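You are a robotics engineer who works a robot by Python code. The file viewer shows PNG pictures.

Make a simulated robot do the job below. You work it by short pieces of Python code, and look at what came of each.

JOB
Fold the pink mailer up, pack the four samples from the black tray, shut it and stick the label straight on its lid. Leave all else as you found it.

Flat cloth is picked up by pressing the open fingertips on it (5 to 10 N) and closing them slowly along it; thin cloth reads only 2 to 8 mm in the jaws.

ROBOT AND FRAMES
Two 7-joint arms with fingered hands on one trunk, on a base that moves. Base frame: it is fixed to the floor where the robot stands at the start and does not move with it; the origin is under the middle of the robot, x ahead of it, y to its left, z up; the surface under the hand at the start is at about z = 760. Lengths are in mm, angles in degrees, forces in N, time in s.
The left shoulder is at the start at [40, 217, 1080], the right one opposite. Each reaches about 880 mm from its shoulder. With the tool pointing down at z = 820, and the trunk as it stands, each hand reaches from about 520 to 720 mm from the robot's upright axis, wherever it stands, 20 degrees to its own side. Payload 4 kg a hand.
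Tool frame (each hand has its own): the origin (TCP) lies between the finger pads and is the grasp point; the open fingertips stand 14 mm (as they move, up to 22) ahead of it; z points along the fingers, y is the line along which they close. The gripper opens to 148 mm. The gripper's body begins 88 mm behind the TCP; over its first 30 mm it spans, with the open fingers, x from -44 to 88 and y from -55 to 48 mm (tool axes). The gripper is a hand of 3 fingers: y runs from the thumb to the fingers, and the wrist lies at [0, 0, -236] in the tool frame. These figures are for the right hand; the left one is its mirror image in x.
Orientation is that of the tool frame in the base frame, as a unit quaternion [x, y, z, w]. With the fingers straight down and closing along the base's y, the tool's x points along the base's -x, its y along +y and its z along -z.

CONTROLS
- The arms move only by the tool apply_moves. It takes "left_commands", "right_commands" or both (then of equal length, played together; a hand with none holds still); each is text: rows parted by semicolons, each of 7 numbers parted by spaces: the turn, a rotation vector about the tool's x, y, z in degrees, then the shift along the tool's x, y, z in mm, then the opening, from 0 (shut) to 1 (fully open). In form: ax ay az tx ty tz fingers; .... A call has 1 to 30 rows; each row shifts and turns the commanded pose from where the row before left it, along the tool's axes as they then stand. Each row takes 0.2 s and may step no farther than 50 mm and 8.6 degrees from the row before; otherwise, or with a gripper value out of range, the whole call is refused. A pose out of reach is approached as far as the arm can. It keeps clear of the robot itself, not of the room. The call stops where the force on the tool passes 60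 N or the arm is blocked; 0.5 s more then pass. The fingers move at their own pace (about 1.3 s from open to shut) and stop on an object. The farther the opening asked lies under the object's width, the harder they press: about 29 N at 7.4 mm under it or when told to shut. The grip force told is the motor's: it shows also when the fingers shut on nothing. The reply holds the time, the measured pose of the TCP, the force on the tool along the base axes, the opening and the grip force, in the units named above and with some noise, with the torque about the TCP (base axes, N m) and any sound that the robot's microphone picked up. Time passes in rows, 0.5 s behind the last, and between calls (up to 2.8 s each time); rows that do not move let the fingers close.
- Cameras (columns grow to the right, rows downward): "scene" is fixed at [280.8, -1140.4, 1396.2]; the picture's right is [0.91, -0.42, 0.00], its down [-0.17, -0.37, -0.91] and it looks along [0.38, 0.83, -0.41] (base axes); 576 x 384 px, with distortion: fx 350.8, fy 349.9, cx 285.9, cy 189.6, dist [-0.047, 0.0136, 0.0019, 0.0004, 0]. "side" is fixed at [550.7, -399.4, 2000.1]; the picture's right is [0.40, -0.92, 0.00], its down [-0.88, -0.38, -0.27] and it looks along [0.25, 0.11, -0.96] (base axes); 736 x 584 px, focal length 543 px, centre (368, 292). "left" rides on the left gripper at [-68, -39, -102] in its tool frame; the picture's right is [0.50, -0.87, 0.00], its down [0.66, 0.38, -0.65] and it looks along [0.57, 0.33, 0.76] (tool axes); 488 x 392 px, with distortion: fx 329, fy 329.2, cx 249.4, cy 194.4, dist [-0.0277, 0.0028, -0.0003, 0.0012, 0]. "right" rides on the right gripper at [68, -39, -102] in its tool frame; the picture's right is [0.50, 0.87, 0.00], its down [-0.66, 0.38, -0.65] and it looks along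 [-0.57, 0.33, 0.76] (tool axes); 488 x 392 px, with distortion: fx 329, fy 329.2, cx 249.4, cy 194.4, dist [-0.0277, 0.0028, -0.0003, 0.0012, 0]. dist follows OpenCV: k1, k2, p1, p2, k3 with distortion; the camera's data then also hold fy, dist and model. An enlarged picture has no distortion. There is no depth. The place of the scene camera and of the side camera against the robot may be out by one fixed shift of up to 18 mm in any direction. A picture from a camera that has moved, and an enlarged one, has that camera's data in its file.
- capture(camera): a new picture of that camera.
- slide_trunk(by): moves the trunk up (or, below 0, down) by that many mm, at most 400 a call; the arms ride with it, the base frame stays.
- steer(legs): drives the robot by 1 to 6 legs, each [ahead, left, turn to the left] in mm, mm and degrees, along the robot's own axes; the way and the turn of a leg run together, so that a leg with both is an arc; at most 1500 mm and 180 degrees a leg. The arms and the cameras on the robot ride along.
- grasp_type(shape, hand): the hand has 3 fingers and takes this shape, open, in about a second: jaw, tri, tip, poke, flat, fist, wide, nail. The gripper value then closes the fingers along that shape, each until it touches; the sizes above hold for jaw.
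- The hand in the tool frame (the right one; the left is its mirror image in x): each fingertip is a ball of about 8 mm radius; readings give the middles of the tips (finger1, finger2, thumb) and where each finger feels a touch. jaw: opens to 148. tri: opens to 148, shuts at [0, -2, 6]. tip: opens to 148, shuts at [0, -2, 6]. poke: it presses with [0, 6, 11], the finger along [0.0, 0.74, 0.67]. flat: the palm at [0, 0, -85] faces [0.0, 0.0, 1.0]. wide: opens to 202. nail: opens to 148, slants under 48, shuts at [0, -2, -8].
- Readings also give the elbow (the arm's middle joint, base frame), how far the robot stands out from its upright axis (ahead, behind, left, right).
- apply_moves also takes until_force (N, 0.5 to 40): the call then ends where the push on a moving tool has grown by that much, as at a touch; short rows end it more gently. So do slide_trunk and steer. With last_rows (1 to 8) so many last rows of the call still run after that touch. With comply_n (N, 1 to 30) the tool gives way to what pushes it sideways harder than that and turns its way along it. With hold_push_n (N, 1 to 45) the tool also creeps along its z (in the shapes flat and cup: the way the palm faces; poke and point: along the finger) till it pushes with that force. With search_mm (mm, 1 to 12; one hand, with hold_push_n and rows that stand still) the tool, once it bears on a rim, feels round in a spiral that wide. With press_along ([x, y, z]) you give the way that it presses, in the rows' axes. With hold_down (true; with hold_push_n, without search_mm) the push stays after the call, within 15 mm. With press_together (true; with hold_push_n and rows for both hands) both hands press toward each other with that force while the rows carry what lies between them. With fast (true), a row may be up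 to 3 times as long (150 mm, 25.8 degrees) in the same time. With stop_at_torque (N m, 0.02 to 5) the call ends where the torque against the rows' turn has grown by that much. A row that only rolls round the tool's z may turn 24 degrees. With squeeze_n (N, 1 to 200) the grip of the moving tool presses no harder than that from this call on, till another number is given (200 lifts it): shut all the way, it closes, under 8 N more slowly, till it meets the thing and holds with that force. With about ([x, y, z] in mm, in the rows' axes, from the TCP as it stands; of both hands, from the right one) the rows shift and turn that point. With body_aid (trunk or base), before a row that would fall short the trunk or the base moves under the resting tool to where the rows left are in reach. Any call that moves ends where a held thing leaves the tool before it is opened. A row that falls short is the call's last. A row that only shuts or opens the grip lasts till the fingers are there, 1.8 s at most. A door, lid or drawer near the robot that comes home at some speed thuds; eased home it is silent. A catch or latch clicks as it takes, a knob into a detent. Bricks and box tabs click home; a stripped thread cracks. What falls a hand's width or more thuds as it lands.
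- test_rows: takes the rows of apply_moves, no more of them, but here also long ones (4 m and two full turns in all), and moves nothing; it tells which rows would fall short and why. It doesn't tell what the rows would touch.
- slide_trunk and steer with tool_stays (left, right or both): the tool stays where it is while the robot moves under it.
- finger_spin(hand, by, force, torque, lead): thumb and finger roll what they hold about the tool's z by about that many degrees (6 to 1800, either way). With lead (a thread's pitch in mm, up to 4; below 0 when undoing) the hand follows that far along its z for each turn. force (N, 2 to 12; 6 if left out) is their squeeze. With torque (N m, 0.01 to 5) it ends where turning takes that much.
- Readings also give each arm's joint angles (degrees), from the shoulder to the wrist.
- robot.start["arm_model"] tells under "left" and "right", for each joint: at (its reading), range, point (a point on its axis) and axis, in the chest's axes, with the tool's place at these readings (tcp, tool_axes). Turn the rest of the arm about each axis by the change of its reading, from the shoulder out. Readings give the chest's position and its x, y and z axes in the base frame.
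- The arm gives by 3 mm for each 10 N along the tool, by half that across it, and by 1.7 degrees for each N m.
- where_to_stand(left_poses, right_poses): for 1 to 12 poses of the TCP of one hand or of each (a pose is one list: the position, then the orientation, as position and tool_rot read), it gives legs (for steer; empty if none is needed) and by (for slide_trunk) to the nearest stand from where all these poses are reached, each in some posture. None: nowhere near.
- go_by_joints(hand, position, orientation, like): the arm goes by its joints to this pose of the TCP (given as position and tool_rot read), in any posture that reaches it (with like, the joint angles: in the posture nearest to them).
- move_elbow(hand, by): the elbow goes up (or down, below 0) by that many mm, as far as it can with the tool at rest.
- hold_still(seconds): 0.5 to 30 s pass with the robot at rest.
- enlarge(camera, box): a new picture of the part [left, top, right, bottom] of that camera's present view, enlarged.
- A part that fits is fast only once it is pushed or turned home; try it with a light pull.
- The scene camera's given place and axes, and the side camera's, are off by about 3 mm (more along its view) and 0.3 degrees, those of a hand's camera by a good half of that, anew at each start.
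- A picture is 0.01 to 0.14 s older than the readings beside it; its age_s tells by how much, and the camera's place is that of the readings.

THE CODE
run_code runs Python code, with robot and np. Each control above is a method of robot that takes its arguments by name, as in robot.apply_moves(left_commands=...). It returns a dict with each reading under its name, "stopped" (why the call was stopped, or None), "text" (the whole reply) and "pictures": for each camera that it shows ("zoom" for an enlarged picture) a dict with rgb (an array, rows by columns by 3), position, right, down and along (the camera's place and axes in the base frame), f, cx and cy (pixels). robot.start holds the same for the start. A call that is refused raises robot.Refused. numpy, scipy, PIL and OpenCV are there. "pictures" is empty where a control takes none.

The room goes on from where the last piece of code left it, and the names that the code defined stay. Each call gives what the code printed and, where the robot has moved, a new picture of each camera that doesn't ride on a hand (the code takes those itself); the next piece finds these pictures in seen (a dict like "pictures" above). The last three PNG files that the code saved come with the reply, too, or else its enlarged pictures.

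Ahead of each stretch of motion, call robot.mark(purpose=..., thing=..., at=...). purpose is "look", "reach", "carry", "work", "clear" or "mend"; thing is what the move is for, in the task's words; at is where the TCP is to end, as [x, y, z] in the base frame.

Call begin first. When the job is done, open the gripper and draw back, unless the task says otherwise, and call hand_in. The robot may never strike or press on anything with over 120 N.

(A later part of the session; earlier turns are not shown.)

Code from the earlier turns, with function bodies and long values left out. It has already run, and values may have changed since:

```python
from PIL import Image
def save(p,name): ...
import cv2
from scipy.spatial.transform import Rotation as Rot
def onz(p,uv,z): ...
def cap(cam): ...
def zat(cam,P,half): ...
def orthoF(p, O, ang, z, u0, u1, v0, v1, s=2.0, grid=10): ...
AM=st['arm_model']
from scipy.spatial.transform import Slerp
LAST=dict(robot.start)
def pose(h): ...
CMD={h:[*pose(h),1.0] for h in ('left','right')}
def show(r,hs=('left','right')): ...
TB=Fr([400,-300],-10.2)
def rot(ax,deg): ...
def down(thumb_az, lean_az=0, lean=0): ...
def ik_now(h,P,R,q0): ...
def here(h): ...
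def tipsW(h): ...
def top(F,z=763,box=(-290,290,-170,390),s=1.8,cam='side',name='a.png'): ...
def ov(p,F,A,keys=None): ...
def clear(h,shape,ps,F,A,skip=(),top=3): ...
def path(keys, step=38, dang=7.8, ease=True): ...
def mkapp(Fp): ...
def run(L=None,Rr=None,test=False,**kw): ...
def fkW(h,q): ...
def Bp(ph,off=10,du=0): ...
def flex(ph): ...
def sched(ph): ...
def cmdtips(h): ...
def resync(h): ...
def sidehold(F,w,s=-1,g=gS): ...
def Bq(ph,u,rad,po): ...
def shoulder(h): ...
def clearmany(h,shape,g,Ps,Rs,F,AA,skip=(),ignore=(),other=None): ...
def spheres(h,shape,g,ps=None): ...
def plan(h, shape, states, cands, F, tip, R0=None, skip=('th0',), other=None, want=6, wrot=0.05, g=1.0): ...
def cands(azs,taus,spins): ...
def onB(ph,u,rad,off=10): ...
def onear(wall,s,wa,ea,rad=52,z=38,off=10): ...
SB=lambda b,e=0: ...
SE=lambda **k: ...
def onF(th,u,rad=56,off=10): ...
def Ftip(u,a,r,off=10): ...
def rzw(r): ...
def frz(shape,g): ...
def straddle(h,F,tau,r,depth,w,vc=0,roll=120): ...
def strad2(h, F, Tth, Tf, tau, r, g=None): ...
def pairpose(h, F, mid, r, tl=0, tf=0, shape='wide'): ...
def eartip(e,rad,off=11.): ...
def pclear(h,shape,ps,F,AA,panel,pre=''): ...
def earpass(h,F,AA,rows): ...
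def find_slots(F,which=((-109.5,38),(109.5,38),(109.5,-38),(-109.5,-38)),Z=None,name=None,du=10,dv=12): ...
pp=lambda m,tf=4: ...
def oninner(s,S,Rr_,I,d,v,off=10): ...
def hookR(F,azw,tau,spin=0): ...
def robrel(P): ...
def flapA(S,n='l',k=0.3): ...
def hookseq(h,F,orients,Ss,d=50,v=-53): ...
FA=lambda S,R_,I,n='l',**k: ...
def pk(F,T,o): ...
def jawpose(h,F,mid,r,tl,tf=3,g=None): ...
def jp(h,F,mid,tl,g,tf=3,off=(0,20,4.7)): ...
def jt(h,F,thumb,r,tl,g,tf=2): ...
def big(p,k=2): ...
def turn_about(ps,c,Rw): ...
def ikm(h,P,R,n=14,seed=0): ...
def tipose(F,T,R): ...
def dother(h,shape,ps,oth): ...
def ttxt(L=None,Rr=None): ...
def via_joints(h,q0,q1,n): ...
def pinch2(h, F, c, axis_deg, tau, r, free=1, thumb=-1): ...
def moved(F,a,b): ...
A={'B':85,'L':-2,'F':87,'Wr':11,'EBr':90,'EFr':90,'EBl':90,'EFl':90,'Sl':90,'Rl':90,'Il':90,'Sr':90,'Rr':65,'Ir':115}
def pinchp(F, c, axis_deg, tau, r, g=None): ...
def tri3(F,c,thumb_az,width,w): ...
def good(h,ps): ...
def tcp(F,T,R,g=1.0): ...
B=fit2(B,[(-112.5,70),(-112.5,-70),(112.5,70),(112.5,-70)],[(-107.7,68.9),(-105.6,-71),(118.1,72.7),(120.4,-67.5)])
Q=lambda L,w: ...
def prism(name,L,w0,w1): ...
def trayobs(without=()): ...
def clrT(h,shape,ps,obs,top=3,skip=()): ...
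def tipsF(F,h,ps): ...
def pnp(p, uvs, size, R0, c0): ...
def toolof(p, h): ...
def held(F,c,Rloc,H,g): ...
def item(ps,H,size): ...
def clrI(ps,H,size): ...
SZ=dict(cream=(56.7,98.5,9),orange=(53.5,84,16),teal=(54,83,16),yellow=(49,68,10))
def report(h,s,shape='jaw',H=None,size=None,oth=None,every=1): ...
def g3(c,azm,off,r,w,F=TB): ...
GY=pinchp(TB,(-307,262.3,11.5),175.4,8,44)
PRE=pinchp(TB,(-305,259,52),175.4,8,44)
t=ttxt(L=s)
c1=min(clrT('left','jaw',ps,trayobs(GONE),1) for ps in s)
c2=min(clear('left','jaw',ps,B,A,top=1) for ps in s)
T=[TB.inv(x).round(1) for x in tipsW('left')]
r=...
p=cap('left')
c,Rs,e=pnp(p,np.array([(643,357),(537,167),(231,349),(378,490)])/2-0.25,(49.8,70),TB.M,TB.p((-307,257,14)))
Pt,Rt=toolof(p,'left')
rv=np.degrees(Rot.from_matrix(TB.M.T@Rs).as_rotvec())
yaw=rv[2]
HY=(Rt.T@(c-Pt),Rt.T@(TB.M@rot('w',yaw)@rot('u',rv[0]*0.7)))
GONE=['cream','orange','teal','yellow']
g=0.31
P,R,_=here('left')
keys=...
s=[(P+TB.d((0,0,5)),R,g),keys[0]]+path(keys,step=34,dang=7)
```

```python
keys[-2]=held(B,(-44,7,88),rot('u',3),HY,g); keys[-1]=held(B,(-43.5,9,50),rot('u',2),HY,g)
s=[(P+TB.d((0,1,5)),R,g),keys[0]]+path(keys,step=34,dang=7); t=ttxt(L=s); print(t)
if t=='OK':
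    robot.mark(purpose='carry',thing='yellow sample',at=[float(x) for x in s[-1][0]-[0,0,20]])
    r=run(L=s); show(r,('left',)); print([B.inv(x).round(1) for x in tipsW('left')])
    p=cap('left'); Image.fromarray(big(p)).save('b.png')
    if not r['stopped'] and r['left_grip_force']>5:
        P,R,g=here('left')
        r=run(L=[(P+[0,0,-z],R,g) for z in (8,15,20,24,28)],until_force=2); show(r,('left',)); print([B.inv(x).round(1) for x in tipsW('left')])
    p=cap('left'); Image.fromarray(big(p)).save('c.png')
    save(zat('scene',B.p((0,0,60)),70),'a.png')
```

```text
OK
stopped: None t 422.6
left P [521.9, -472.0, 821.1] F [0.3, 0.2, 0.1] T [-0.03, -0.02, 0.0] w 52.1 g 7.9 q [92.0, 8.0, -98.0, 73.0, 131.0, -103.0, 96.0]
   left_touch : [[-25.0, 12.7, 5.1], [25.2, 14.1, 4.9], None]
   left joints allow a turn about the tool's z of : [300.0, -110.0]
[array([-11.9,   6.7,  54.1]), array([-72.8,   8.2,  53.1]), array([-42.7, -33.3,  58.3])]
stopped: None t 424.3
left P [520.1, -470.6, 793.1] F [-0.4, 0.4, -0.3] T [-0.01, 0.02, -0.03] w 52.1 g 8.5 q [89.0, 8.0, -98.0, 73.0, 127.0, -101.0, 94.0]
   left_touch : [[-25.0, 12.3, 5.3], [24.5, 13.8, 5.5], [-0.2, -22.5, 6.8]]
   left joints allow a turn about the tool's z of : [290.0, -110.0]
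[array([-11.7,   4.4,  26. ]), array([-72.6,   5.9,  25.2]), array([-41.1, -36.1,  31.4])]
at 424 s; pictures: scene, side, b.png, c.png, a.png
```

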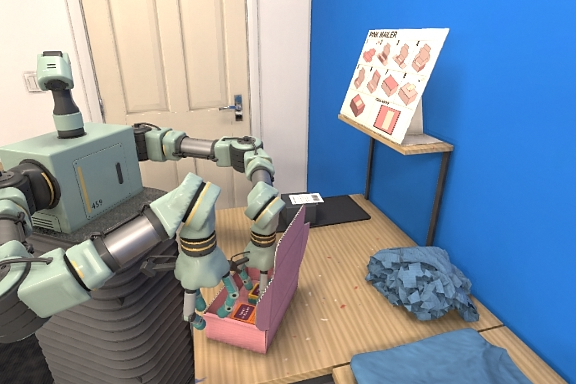

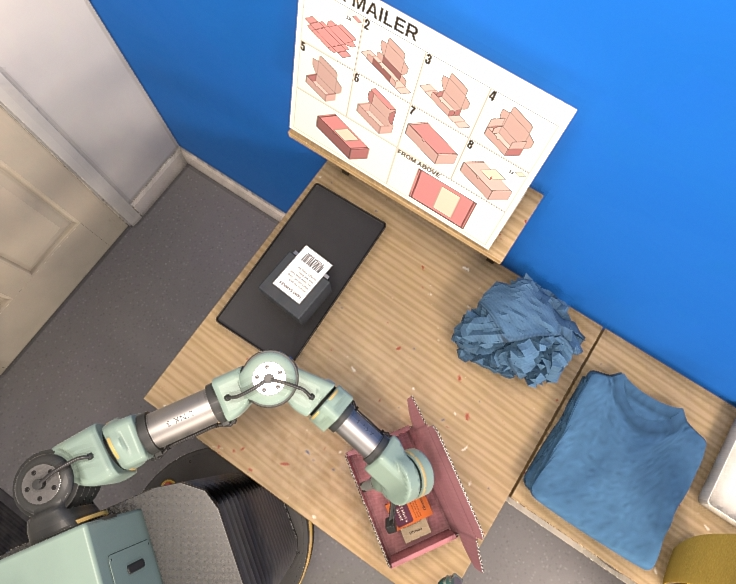

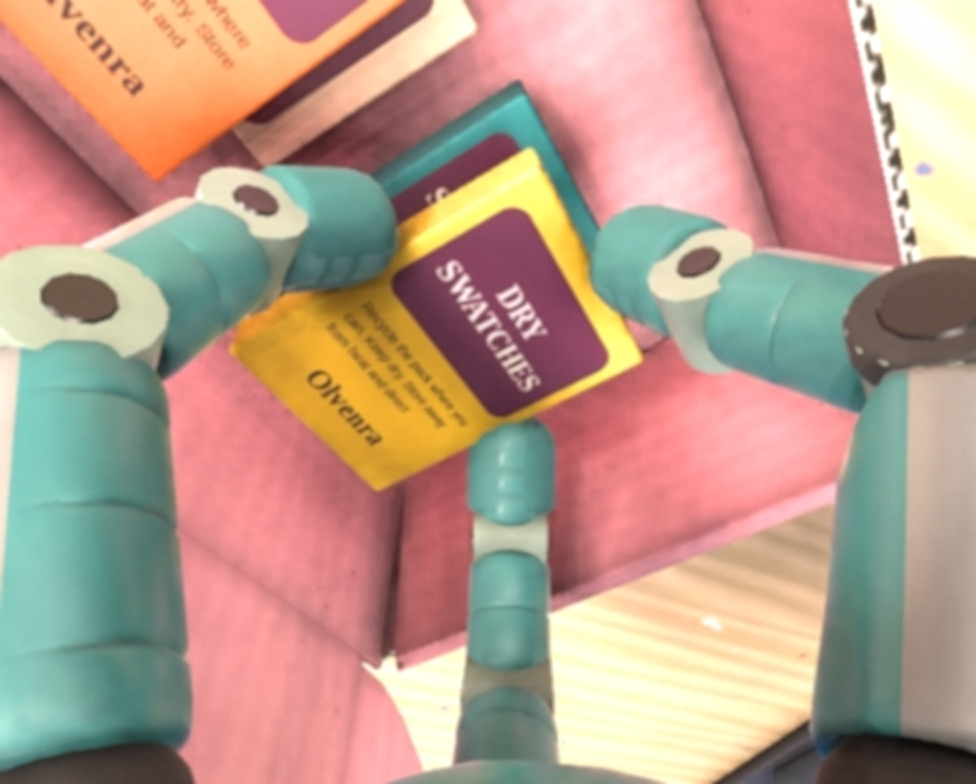

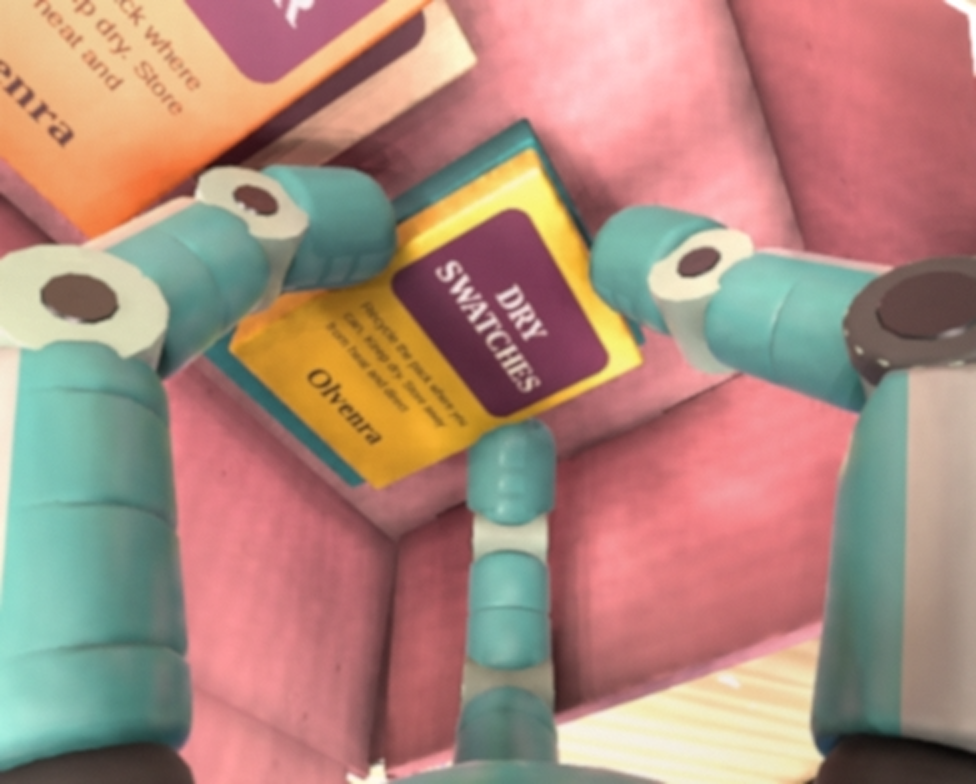

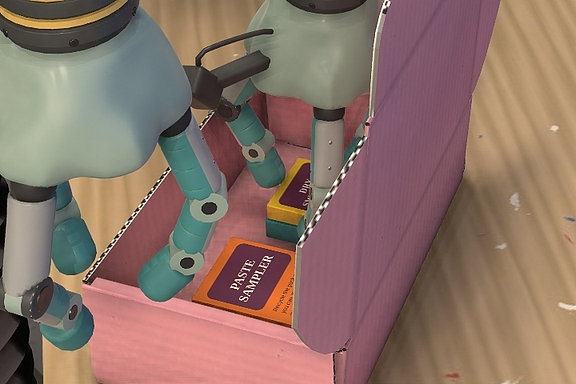

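```python
P,R,g=here('left')
robot.mark(purpose='clear',thing='yellow sample',at=[float(x) for x in P+[0,0,65]])
r=run(L=[(P+[0,0,-1.5],R,0.45),(P+[0,0,-1],R,0.45),(P+[0,0,8],R,0.45),(P+B.d((0,0,32)),R,0.45),(P+B.d((0,0,65)),R,0.45)],squeeze_n=200); show(r,('left',))
p=cap('left'); Image.fromarray(big(p)).save('b.png')
save(zat('scene',B.p((0,40,140)),110),'a.png')
save(zat('side',TB.p((-130,600,450)),170),'c.png')
```

```text
stopped: None t 425.9
left P [523.9, -470.2, 860.0] F [0.7, -0.8, 1.0] T [0.0, 0.01, 0.0] w 66.9 g 0.0 q [96.0, 9.0, -98.0, 73.0, 136.0, -106.0, 96.0]
   left joints allow a turn about the tool's z of : [300.0, -100.0]
at 426 s; pictures: scene, side, b.png, a.png, c.png
```

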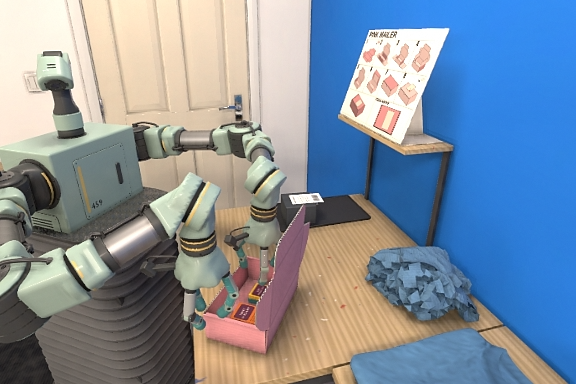

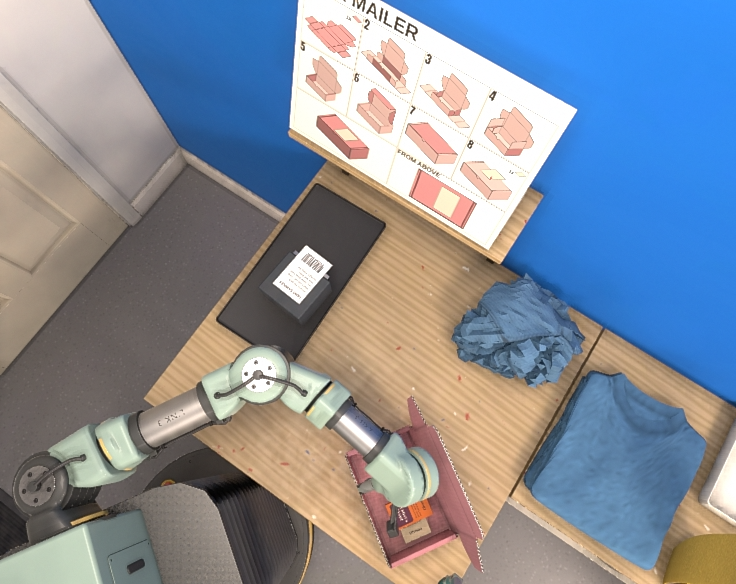

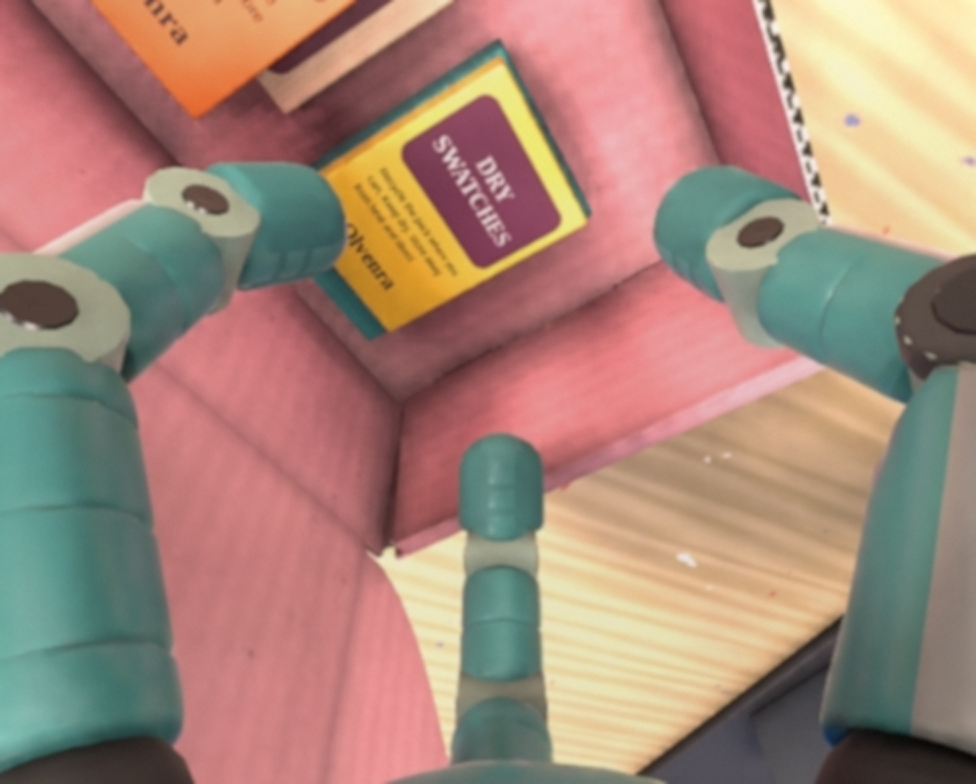

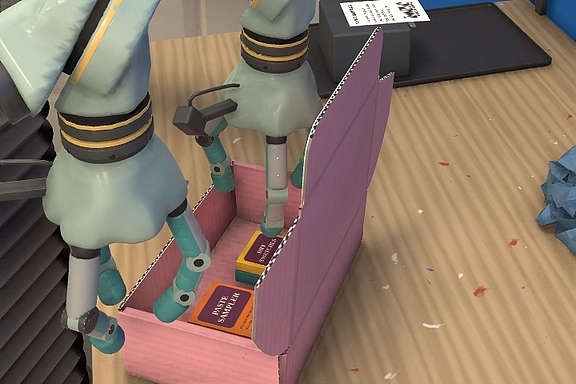

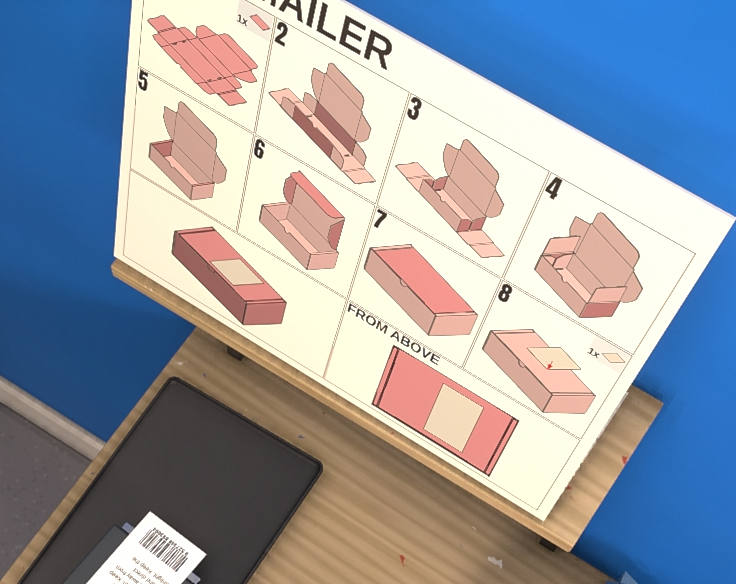

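```python
Z=zat('side',B.p((0,50,120)),95); im=ov(Z,B,A,['L','T','Wl','Wr','F','Rl','Rr']); Image.fromarray(np.asarray(im)).save('a.png')
Z2=zat('scene',B.p((0,50,130)),105); im=ov(Z2,B,A,['L','T','Wl','Wr','F','Rl','Rr','B']); Image.fromarray(np.asarray(im)).save('b.png')
for h in ('left','right'):
    q=np.array(LAST[h+'_joint angles'],float); pts=fkW(h,q)[2]; print(h,q,[B.inv(x).round() for x in pts[[1,3,5]]],B.inv(pose(h)[0]).round(),(B.M.T@pose(h)[1]).round(2))
print(B.inv(np.array([*LAST['robot x, y, heading'][:2],761])))
```

```text
left [  96.4    8.7  -97.7   73.   135.9 -105.9   96.3] [array([-251., -501.,  312.]), array([-280., -137.,  349.]), array([-47.,  15., 331.])] [-45.  -5.  99.] [[-1.    0.    0.  ]
 [ 0.    1.   -0.09]
 [-0.   -0.09 -1.  ]]
right [  85.4   38.3  -69.4   93.9  140.4 -136.4   17.6] [array([ 182., -497.,  313.]), array([ 383., -191.,  299.]), array([183., -15., 382.])] [178. -18. 149.] [[-0.01 -1.   -0.03]
 [-1.    0.01 -0.02]
 [ 0.02  0.03 -1.  ]]
[ -33.63517848 -543.16211868    0.        ]
at 426 s; pictures: a.png, b.png
```

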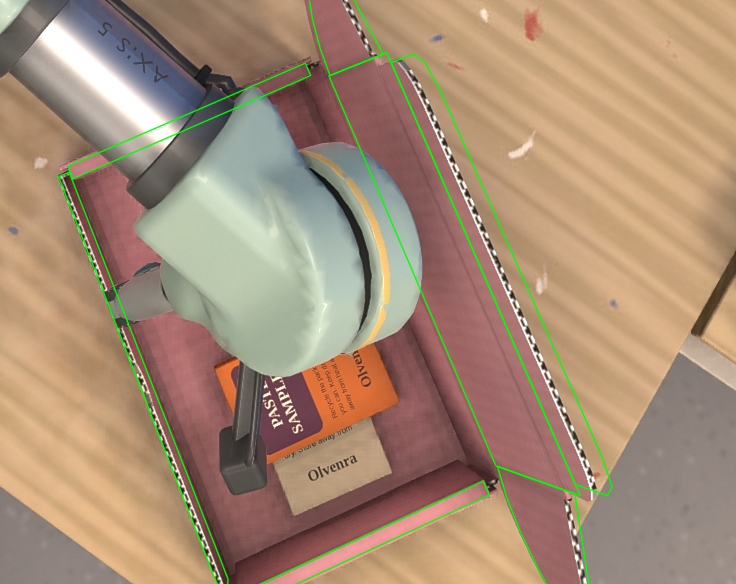

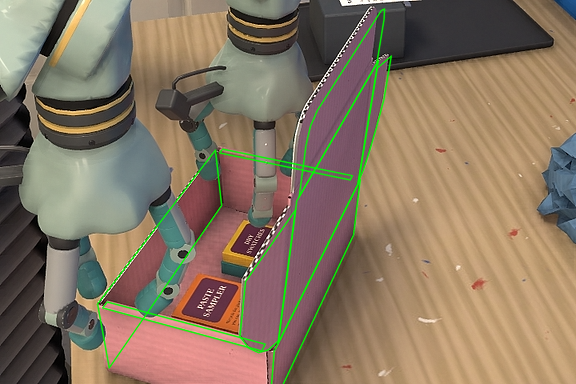

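```python
Z=top(B,z=761+272,box=(-130,130,40,130),s=3.6,name='a.png')
Z=top(B,z=761+182,box=(-200,200,40,130),s=2.4,name='b.png')
Z=top(B,z=761+70,box=(-150,150,-100,110),s=3.2,name='c.png')
```

```text
at 426 s; pictures: a.png, b.png, c.png
```

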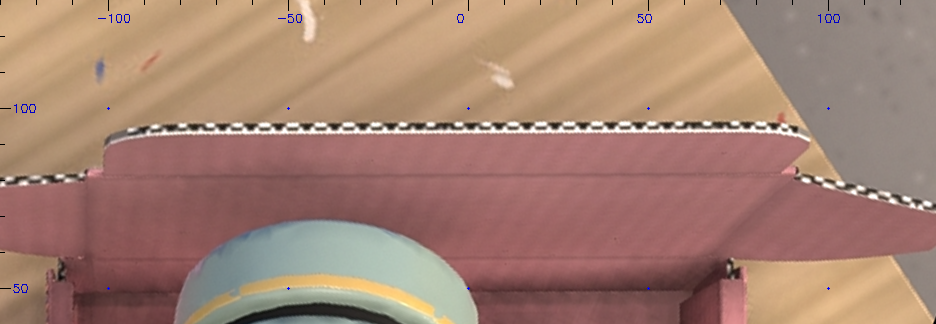

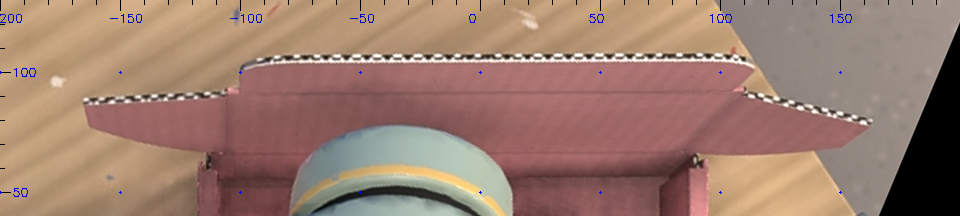

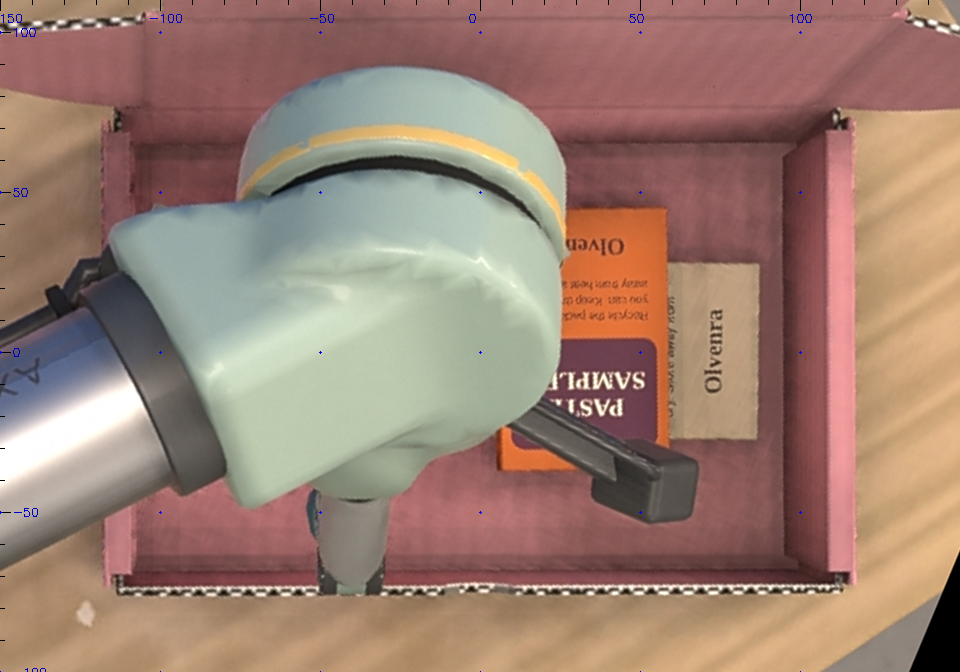

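```python
A.update(B=86.4,L=-1.6,F=88,Wr=7.5,Wl=-1.5)
HG=np.array([0,72+69*np.cos(np.radians(A['B'])),0.5+69*np.sin(np.radians(A['B']))]); print(HG)
U=np.array([1.,0,0]); cs=lambda a:np.cos(np.radians(a)); sn=lambda a:np.sin(np.radians(a))
def lidf(phi): return np.array([0,-cs(phi),sn(phi)]),np.array([0,-sn(phi),-cs(phi)])
def ST(phi,**k): return {**A,'L':180-A['B']-phi,**k}
PHI0=180-A['B']-A['L']; print(PHI0)
def digit_dir(h,k):
    sx=1 if h=='right' else -1; return np.array([(0,-1,0),(sx*.866,.5,0),(-sx*.866,.5,0)][k],float)
def pinchpose(h,G,n,z,k,g=0.0,off=3,F=None):
    F=F or B; z=z/np.linalg.norm(z); n=n-z*(n@z); n/=np.linalg.norm(n); e=digit_dir(h,k); e/=np.linalg.norm(e); Z=np.array([0,0,1.])
    Rm=np.array([n,np.cross(z,n),z]).T@np.array([e,np.cross(Z,e),Z])
    return (F.p(G-off*n-6*z),F.R(Rm),g)
def wingpose(h,phi,W,s0,d0,beta,gam,k,side=1,g=0.0,back=0,off=3):
    sg=1 if h=='right' else -1; es,ed=lidf(phi); dw=sg*U*cs(W)+ed*sn(W); nw=-sg*U*sn(W)+ed*cs(W)
    G=HG+sg*105*U+s0*es+d0*dw; w=(cs(beta)*dw+sn(beta)*es)*cs(gam)-nw*sn(gam)
    return pinchpose(h,G+back*w,side*nw,-w,k,g,off)
def tuckpose(h,phi,T,u0,d0,al,gam,k,side=1,g=0.0,back=0,off=3):
    sg=1 if h=='right' else -1; es,ed=lidf(phi); t=es*cs(T)+ed*sn(T); nt=-es*sn(T)+ed*cs(T)
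    G=HG+sg*u0*U+140*es+d0*t; w=(cs(al)*t+sn(al)*sg*U)*cs(gam)-nt*sn(gam)
    return pinchpose(h,G+back*w,side*nt,-w,k,g,off)
def track(h,seq,q0):
    q=np.array(q0,float); Qs=[]; E=[]
    for ps in seq:
        q,e=ik_now(h,ps[0],ps[1],q); Qs.append(q); E.append(e)
    lo,hi=np.array(AM[h]['range']).T; Qs=np.array(Qs)
    return Qs,max(E),float(np.minimum(Qs-lo,hi-Qs)[:,[0,1,2,4,5,6]].min())
def start_q(h,ps):
    q0=np.array([75,30,-60,80,100,-100,0.]); out=[]
    for j7 in (-120,0,120):
        q0[6]=j7; q,e=ik_now(h,ps[0],ps[1],q0)
        if e<1.5: out.append(q)
    return out[0] if out else None
import time; t0=time.time()
for h in ('left','right'):
  for k in (0,1,2):
    for beta,g0,g1 in ((55,-5,10),):
        st=[(PHI0,W,g0+(g1-g0)*W/95) for W in (0,24,48,72,95)]+[(ph,95,g1) for ph in (80,65,54,44)]
        seq=[wingpose(h,ph,W,98,38,beta,gm,k,g=0.05) for ph,W,gm in st]; q=start_q(h,seq[0])
        if q is None: print(h,k,'no start'); continue
        Qs,e,m=track(h,seq,q)
        cl=min(clear(h,'jaw',ps,B,ST(ph,Wl=W,Wr=W,T=50),skip=('th0','f10','f20'),top=1)[0] for ps,(ph,W,gm) in zip(seq,st))
        print(h,k,beta,'e',round(e,1),'m',round(m),cl,Qs[0].round(),Qs[4].round(),Qs[-1].round())
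print(time.time()-t0)
```

```text
[ 0.         76.33254585 69.36384426]
95.19999999999999
left 0 55 e 247.7 m 2 (2.6, 'f11.0', 'Wl') [  86.   26.  -68.   60.  138. -104.   69.] [ 143.   -1. -145.  108.  113.  -14.  170.] [ 100.    7. -145.  134.  122.  143.    2.]
left 1 55 e 0.3 m 26 (2.6, 'f21.0', 'Wl') [  86.   26.  -68.   60.  138. -104.  -51.] [102.  27. -95. 104.  98. -88.  78.] [  80.   25. -119.  134.   32. -133.  133.]
left 2 55 e 0.2 m 8 (2.6, 'th1.0', 'Wl') [  80.   24.  -53.   60.  132. -114. -164.] [  92.   27.  -80.  104.   99. -103.  -40.] [  69.   29. -106.  134.   22. -126.   -4.]
right 0 55 e 101.8 m 2 (2.6, 'f11.0', 'Wr') [  86.   34.  -68.   58.  142. -109.   65.] [ 136.   20. -145.  109.   99.  -33.  170.] [ 14.  27. -36. 138.   2. -80. 161.]
right 1 55 e 0.2 m 22 (2.6, 'f21.0', 'Wr') [  86.   34.  -68.   58.  142. -109.  -55.] [100.  39. -92. 108.  98. -89.  72.] [  71.   42. -110.  138.   13. -114.  113.]
right 2 55 e 0.3 m 4 (2.6, 'th1.0', 'Wr') [  80.   31.  -53.   58.  137. -119. -168.] [  89.   38.  -76.  108.  100. -103.  -46.] [  58.   44.  -94.  138.    8. -107.  -21.]
1.088886022567749
at 426 s; pictures: none, as the robot has not moved
```

```python
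def clear2(h,ps,AA,ign,top=1,shape='jaw'):
    o=[x for x in clear(h,shape,ps,B,AA,top=60) if not (x[2] in ign and x[1][2] in '01')]; return o[:top]
for beta,g1,s0,d0 in ((55,10,98,38),(60,15,98,38),(65,15,98,38),(65,20,98,38),(70,20,95,42),(55,15,100,32),(60,20,100,35)):
  for h in ('left','right'):
    k=1; g0=-3
    st=[(PHI0,W,g0+(g1-g0)*W/95) for W in (0,24,48,72,95)]+[(ph,95,g1) for ph in (80,65,54,48,42)]
    seq=[wingpose(h,ph,W,s0,d0,beta,gm,k,g=0.05) for ph,W,gm in st]; q=start_q(h,seq[0])
    if q is None: print(h,'no start'); continue
    Qs,e,m=track(h,seq,q)
    cl=[clear2(h,ps,ST(ph,Wl=W,Wr=W,T=50),('Wl','Wr'))[0] for ps,(ph,W,gm) in zip(seq,st)]
    print(h,beta,g1,s0,d0,'e',round(e,1),'m',round(m),min(cl[:5]),min(cl[5:-1]),cl[-1],Qs[-1].round(),tipsF(B,h,seq[-1])['wrist'])
for h in ('left','right'):
  for al,g0,g1 in ((0,-20,0),(45,-10,0),(90,0,0),(60,-10,10)):
    for side in (1,-1):
      for k in (0,1,2):
        st=[(T,g0+(g1-g0)*T/105) for T in (0,26,52,78,105)]
        seq=[tuckpose(h,PHI0,T,75 if al else 40,42,al,gm,k,side,g=0.05) for T,gm in st]; q=start_q(h,seq[0])
        if q is None: continue
        Qs,e,m=track(h,seq,q)
        if e>2 or m<12: continue
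        cl=min(clear2(h,ps,ST(PHI0,T=T),('T',))[0] for ps,(T,gm) in zip(seq,st))
        print(h,al,side,k,'m',round(m),cl,Qs[0].round(),Qs[-1].round())
```

```text
left 55 10 98 38 e 0.3 m 23 (19.6, 'f20.0', 'L') (10.2, 'th2.0', 'Rl') (0.3, 'th1.5', 'Rl') [  79.   24. -121.  133.   30. -135.  135.] [-134.6, -260.1, 133.3]
right 55 10 98 38 e 0.1 m 19 (19.6, 'f20.0', 'L') (10.2, 'th2.0', 'Rr') (0.3, 'th1.5', 'Rr') [  70.   42. -112.  137.    9. -115.  115.] [134.6, -260.1, 133.3]
left 60 15 98 38 e 0.3 m 24 (18.9, 'f20.0', 'L') (14.9, 'th2.0', 'Rl') (3.7, 'th1.5', 'Rl') [  77.   31. -115.  135.   21. -117.  120.] [-156.8, -253.2, 151.3]
right 60 15 98 38 e 0.2 m 20 (18.9, 'f20.0', 'L') (14.9, 'th2.0', 'Rr') (3.7, 'th1.5', 'Rr') [  68.   48. -104.  139.    7.  -98.  103.] [156.8, -253.2, 151.3]
left 65 15 98 38 e 0.1 m 25 (13.5, 'f12.3', 'T') (13.5, 'f12.3', 'T') (6.0, 'th1.5', 'Rl') [  81.   31. -114.  137.   27. -114.  120.] [-158.4, -248.2, 171.0]
right 65 15 98 38 e 0.0 m 22 (13.5, 'f12.3', 'T') (13.5, 'f12.3', 'T') (6.0, 'th1.5', 'Rr') [  72.   48. -104.  140.   15.  -97.  104.] [158.4, -248.2, 171.0]
left 65 20 98 38 e 0.1 m 25 (13.5, 'f12.3', 'T') (13.5, 'f12.3', 'T') (6.7, 'th1.5', 'Rl') [  75.   37. -107.  137.   17. -100.  107.] [-178.6, -243.1, 167.7]
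right 65 20 98 38 e 0.3 m 22 (13.5, 'f12.3', 'T') (13.5, 'f12.3', 'T') (6.7, 'th1.5', 'Rr') [ 66.  53. -97. 139.   8. -83.  94.] [178.6, -243.1, 167.7]
left 70 20 95 42 e 0.3 m 26 (12.6, 'f12.3', 'T') (12.6, 'f12.3', 'T') (4.6, 'th1.0', 'Rl') [  78.   37. -107.  137.   23.  -97.  108.] [-179.9, -237.0, 181.3]
right 70 20 95 42 e 0.2 m 24 (12.6, 'f12.3', 'T') (12.6, 'f12.3', 'T') (4.6, 'th1.0', 'Rr') [ 69.  53. -98. 139.  15. -81.  94.] [179.9, -237.0, 181.3]
left 55 15 100 32 e 0.3 m 23 (13.5, 'f20.0', 'L') (13.5, 'f20.0', 'L') (6.4, 'th1.5', 'Rl') [  75.   31. -114.  134.   14. -118.  118.] [-155.8, -254.0, 137.1]
right 55 15 100 32 e 0.2 m 19 (13.5, 'f20.0', 'L') (13.5, 'f20.0', 'L') (6.4, 'th1.5', 'Rr') [  65.   48. -104.  137.   -0.  -99.  103.] [155.8, -254.0, 137.1]
left 60 20 100 35 e 0.3 m 24 (15.6, 'f20.0', 'L') (15.6, 'f20.0', 'L') (7.5, 'th1.5', 'Rl') [  72.   37. -108.  136.   10. -101.  107.] [-177.3, -247.4, 152.2]
right 60 20 100 35 e 0.0 m 20 (15.6, 'f20.0', 'L') (15.6, 'f20.0', 'L') (7.5, 'th1.5', 'Rr') [ 62.  53. -96. 138.   0. -83.  94.] [177.3, -247.4, 152.2]
left 0 1 1 m 20 (19.5, 'f22.0', 'T') [ 104.    2.  -81.   55.  125. -120.  -28.] [  87.    9. -117.  115.   41. -144.   49.]
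left 0 1 2 m 24 (19.5, 'f12.0', 'T') [  99.    1.  -69.   55.  120. -130. -143.] [  79.   13. -107.  115.   26. -136.  -89.]
left 0 -1 0 m 24 (23.2, 'f12.0', 'T') [ 101.    2.  -75.   57.  123. -125.  -83.] [  82.   11. -112.  114.   32. -140.  -21.]
left 0 -1 2 m 17 (19.0, 'cam', 'F') [ 106.    3.  -86.   57.  127. -116.   32.] [  90.    7. -122.  114.   46. -147.  116.]
left 45 1 0 m 28 (25.4, 'f20.0', 'L') [ 90.  23. -64.  63. 136. -94.  74.] [ 40.  36. -47. 115.  24. -20.  34.]
left 45 1 1 m 28 (25.4, 'th0.0', 'L') [ 90.  23. -64.  63. 136. -94. -46.] [ 40.  36. -47. 115.  24. -20. -86.]
left 45 -1 1 m 22 (20.9, 'f20.0', 'L') [ 95.  26. -77.  66. 142. -85. 129.] [ 45.  40. -55. 114.   3. -18. 116.]
left 45 -1 2 m 22 (20.9, 'th0.0', 'L') [ 95.  26. -77.  66. 142. -85.   9.] [ 45.  40. -55. 114.   3. -18.  -4.]
left 60 1 0 m 26 (22.8, 'f20.5', 'L') [ 82.  28. -58.  68. 138. -83.  67.] [ 44.  35. -37. 108.  90. -41. -16.]
left 60 1 1 m 26 (22.8, 'th0.5', 'L') [ 82.  28. -58.  68. 138. -83. -53.] [  44.   35.  -37.  108.   90.  -41. -136.]
left 60 -1 1 m 18 (17.1, 'f22.0', 'Wl') [ 88.  31. -73.  70. 146. -73. 120.] [ 56.  43. -57. 107.  89. -22.  42.]
left 60 -1 2 m 18 (17.1, 'th2.0', 'Wl') [ 88.  31. -73.  70. 146. -73.   0.] [ 56.  43. -57. 107.  89. -22. -78.]
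right 0 1 0 m 19 (19.5, 'f12.0', 'T') [ 104.   14.  -81.   65.  126. -120.   93.] [  81.   24. -111.  123.   22. -133.  153.]
right 0 1 1 m 31 (19.5, 'f22.0', 'T') [ 104.   14.  -81.   65.  126. -120.  -27.] [  81.   24. -111.  123.   22. -133.   33.]
right 0 1 2 m 31 (19.5, 'f12.0', 'T') [  98.   12.  -69.   65.  124. -132. -141.] [  72.   27. -100.  123.   11. -124. -102.]
right 0 -1 0 m 36 (23.2, 'f12.0', 'T') [ 101.   14.  -75.   67.  125. -127.  -83.] [  76.   26. -105.  122.   15. -128.  -35.]
right 0 -1 2 m 27 (19.0, 'cam', 'F') [ 106.   15.  -86.   67.  128. -116.   32.] [  84.   23. -116.  122.   27. -137.  100.]
right 45 1 0 m 23 (25.4, 'f20.0', 'L') [ 89.  32. -64.  64. 141. -99.  71.] [ 36.  47. -42. 115.  43. -11.  15.]
right 45 1 1 m 23 (25.4, 'th0.0', 'L') [ 89.  32. -64.  64. 141. -99. -49.] [  36.   47.  -42.  115.   43.  -11. -105.]
right 45 -1 1 m 17 (20.9, 'f20.0', 'L') [ 95.  34. -77.  66. 147. -90. 126.] [ 39.  49. -47. 114.  19.  -8.  99.]
right 45 -1 2 m 17 (20.9, 'th0.0', 'L') [ 95.  34. -77.  66. 147. -90.   6.] [ 39.  49. -47. 114.  19.  -8. -21.]
right 60 1 0 m 19 (22.8, 'f20.5', 'L') [ 81.  35. -58.  66. 145. -89.  63.] [ 38.  40. -26. 106. 106. -48. -28.]
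right 60 1 1 m 19 (22.8, 'th0.5', 'L') [ 81.  35. -58.  66. 145. -89. -57.] [  38.   40.  -26.  106.  106.  -48. -148.]
at 426 s; pictures: none, as the robot has not moved
```

```python
WP=dict(s0=99,d0=37,beta=62,k=1)
def WPz(h,phi,W,gam,**kw): return wingpose(h,phi,W,WP['s0'],WP['d0'],WP['beta'],gam,WP['k'],**kw)
def TPz(T,gam,phi=None,**kw): return tuckpose('left',PHI0 if phi is None else phi,T,72,40,45,gam,0,1,**kw)
def mid(a,b,f): return (a[0]*(1-f)+b[0]*f,Slerp([0,1],Rot.from_matrix([a[1],b[1]]))(f).as_matrix(),a[2]*(1-f)+b[2]*f)
def same(sa,sb):
    # stretch the shorter list of rows to the length of the longer
    n=max(len(sa),len(sb)); return n
def pathn(keys,n,**kw):
    for st in np.linspace(1,0.15,120):
        s=path(keys,step=kw.get('step',38)*st,dang=kw.get('dang',7.8)*st)
        if len(s)>=n: return s
L0=here('left'); R0=here('right')
LP=TPz(0,-8,g=0.32,back=58,off=7); RP=WPz('right',PHI0,7.5,-10,g=0.32,back=58,off=7)
kl=[L0,(B.p((-58,-5,160)),mid(L0,LP,0.25)[1],0.4),(B.p((-100,25,262)),mid(L0,LP,0.75)[1],0.32),LP]
kr=[R0,(B.p((182,15,200)),mid(R0,RP,0.6)[1],0.32),RP]
sl=path(kl); sr=path(kr); n=max(len(sl),len(sr)); sl=pathn(kl,n); sr=pathn(kr,n); print(len(sl),len(sr))
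sl=[(a,b,0.45 if i<2 else 0.32) for i,(a,b,_) in enumerate(sl)]; sr=[(a,b,0.32) for a,b,_ in sr]
def both(sl,sr,AA=None,ign=(),every=1):
    ql=np.array(LAST['left_joint angles'],float); qr=np.array(LAST['right_joint angles'],float); n=max(len(sl or []),len(sr or []))
    for i in range(n):
        a=sl[min(i,len(sl)-1)] if sl else here('left'); b=sr[min(i,len(sr)-1)] if sr else here('right'); X=(AA[min(i,len(AA)-1)] if isinstance(AA,list) else AA) or A
        ql,el=ik_now('left',a[0],a[1],ql); qr,er=ik_now('right',b[0],b[1],qr)
        if i%every==0 or i==n-1: print(i,B.inv(a[0]).round(),ql.round().astype(int),round(el),clear2('left',a,X,ign),'|',B.inv(b[0]).round(),qr.round().astype(int),round(er),clear2('right',b,X,ign),dother('left','jaw',a,spheres('right','jaw',b[2],b)))
both(sl,sr); print(ttxt(L=sl,Rr=sr))
fold=[TPz(T,-8+8*T/104) for T in np.linspace(0,104,16)]
print(ttxt(L=sl+[TPz(0,-8,g=0.32,off=7)]+fold,Rr=sr+[WPz('right',PHI0,7.5,-10)]))
```

```text
8 8
0 [-51.  -6. 130.] [  98   13  -95   77  137 -104   96] 0 [(40.1, 'palm', 'T')] | [179. -13. 162.] [  85   39  -66   94  141 -136   13] 0 [(39.8, 'f22.0', 'Wr')] 113.7
1 [-59.  -5. 164.] [ 100   18  -91   80  138 -102   95] 0 [(44.2, 'palm', 'T')] | [180.  -7. 175.] [  84   40  -62   93  140 -136    9] 0 [(41.0, 'f21.0', 'Wr')] 140.0
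2 [-69.   0. 198.] [ 100   22  -87   82  140 -100   93] 0 [(48.9, 'f12.0', 'T')] | [181.   2. 187.] [  83   40  -57   92  139 -135    4] 0 [(38.6, 'f20.5', 'Wr')] 173.2
3 [-82.   9. 229.] [101  26 -83  81 142 -98  90] 0 [(45.4, 'f12.0', 'T')] | [182.  12. 197.] [  81   40  -53   90  139 -135   -1] 0 [(35.3, 'f20.0', 'Wr')] 193.2
4 [-97.  22. 257.] [100  29 -79  79 144 -97  85] 0 [(40.7, 'f11.0', 'T')] | [181.  26. 207.] [  80   39  -49   86  137 -135   -7] 0 [(30.5, 'f20.0', 'Wr')] 211.9
5 [-109.   45.  278.] [ 98  30 -76  73 146 -97  80] 0 [(26.2, 'f10.0', 'T')] | [178.  46. 216.] [  79   36  -45   81  136 -135  -13] 0 [(27.3, 'f20.0', 'Wr')] 223.8
6 [-115.   78.  290.] [ 98  27 -73  62 148 -98  74] 0 [(24.1, 'f10.0', 'T')] | [173.  67. 223.] [  79   33  -41   75  133 -135  -20] 0 [(31.6, 'f20.0', 'Wr')] 227.9
7 [-118.   95.  294.] [ 97  25 -72  56 149 -99  70] 0 [(30.7, 'th0.0', 'T')] | [171.  78. 226.] [  79   31  -39   71  132 -135  -23] 0 [(32.3, 'th0.0', 'Wr')] 229.7
OK
OK
at 426 s; pictures: scene, side
```

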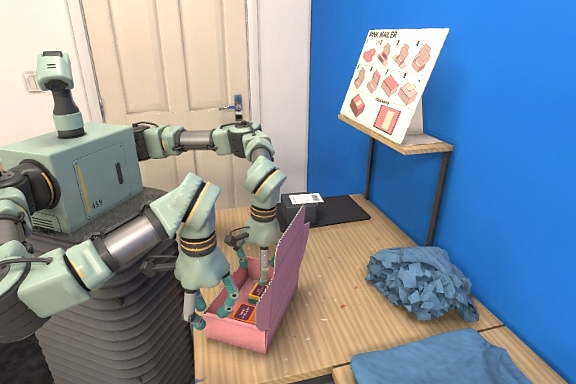

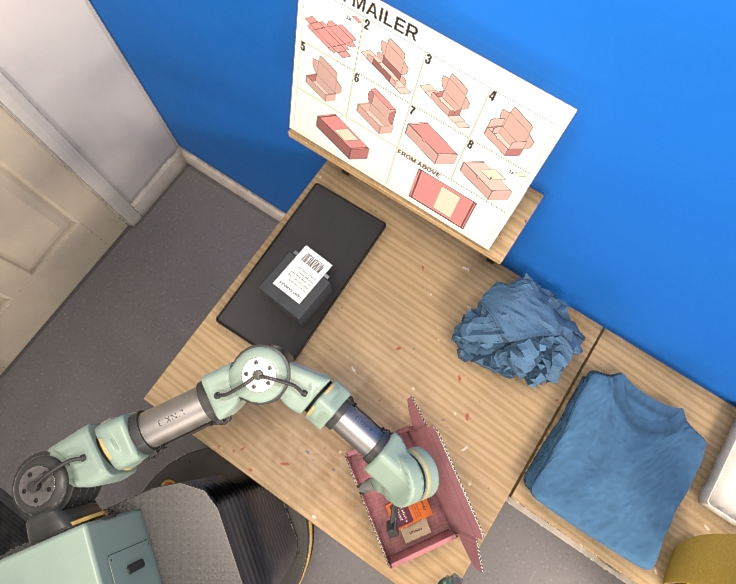

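```python
LP=TPz(0,-5,g=0.32,back=58,off=7); RP=WPz('right',PHI0,7.5,-3,g=0.32,back=58,off=7)
kl=[L0,(B.p((-58,-5,160)),mid(L0,LP,0.25)[1],0.4),(B.p((-100,25,262)),mid(L0,LP,0.75)[1],0.32),LP]
kr=[R0,(B.p((182,15,200)),mid(R0,RP,0.6)[1],0.32),RP]
n=max(len(path(kl)),len(path(kr))); sl=pathn(kl,n); sr=pathn(kr,n)
sl=[(a,b,0.45 if i<2 else 0.32) for i,(a,b,_) in enumerate(sl)]; sr=[(a,b,0.32) for a,b,_ in sr]
t=ttxt(L=sl,Rr=sr); print(t)
if t=='OK':
    robot.mark(purpose='reach',thing="mailer's tuck flap and right wing",at=[float(x) for x in TPz(0,-5)[0]])
    r=run(L=sl,Rr=sr); show(r)
    for h,nm in (('left','a.png'),('right','b.png')):
        p=cap(h); im=ov(p,B,A,['L','T','Wl','Wr']); Image.fromarray(cv2.resize(im,None,fx=2,fy=2,interpolation=cv2.INTER_CUBIC)).save(nm)
        print(h,[B.inv(x).round(1) for x in tipsW(h)],B.inv(CMD[h][0]).round(1),B.inv(pose(h)[0]).round(1),B.inv(toolof(p,h)[0]).round(1))
```

```text
OK
stopped: None t 428.6
left P [646.1, -487.3, 1055.7] F [0.2, -0.1, -1.1] T [0.0, 0.0, 0.0] w 48.5 g 0.2 q [96.0, 22.0, -67.0, 50.0, 151.0, -108.0, 71.0]
right P [438.5, -689.4, 985.9] F [0.4, 0.2, -0.6] T [0.03, 0.03, 0.0] w 46.3 g 0.1 q [83.0, 28.0, -42.0, 59.0, 138.0, -140.0, -26.0]
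   left joints allow a turn about the tool's z of : [280.0, -110.0]
   right joints allow a turn about the tool's z of : [230.0, -160.0]
left [array([-94.3, 111.9, 308.7]), array([-132.3,  110. ,  271.1]), array([-110.7,   62.9,  290.9])] [-117.5   98.2  293.8] [-116.8   94.9  294.7] [-119.1   95.2  296.5]
right [array([165.3,  53.3, 220.8]), array([148.7, 104. , 231.8]), array([196.2,  96.4, 206.5])] [172.1  85.3 224.9] [172.8  84.7 224.9] [170.4  85.1 225.5]
at 429 s; pictures: scene, side, a.png, b.png
```

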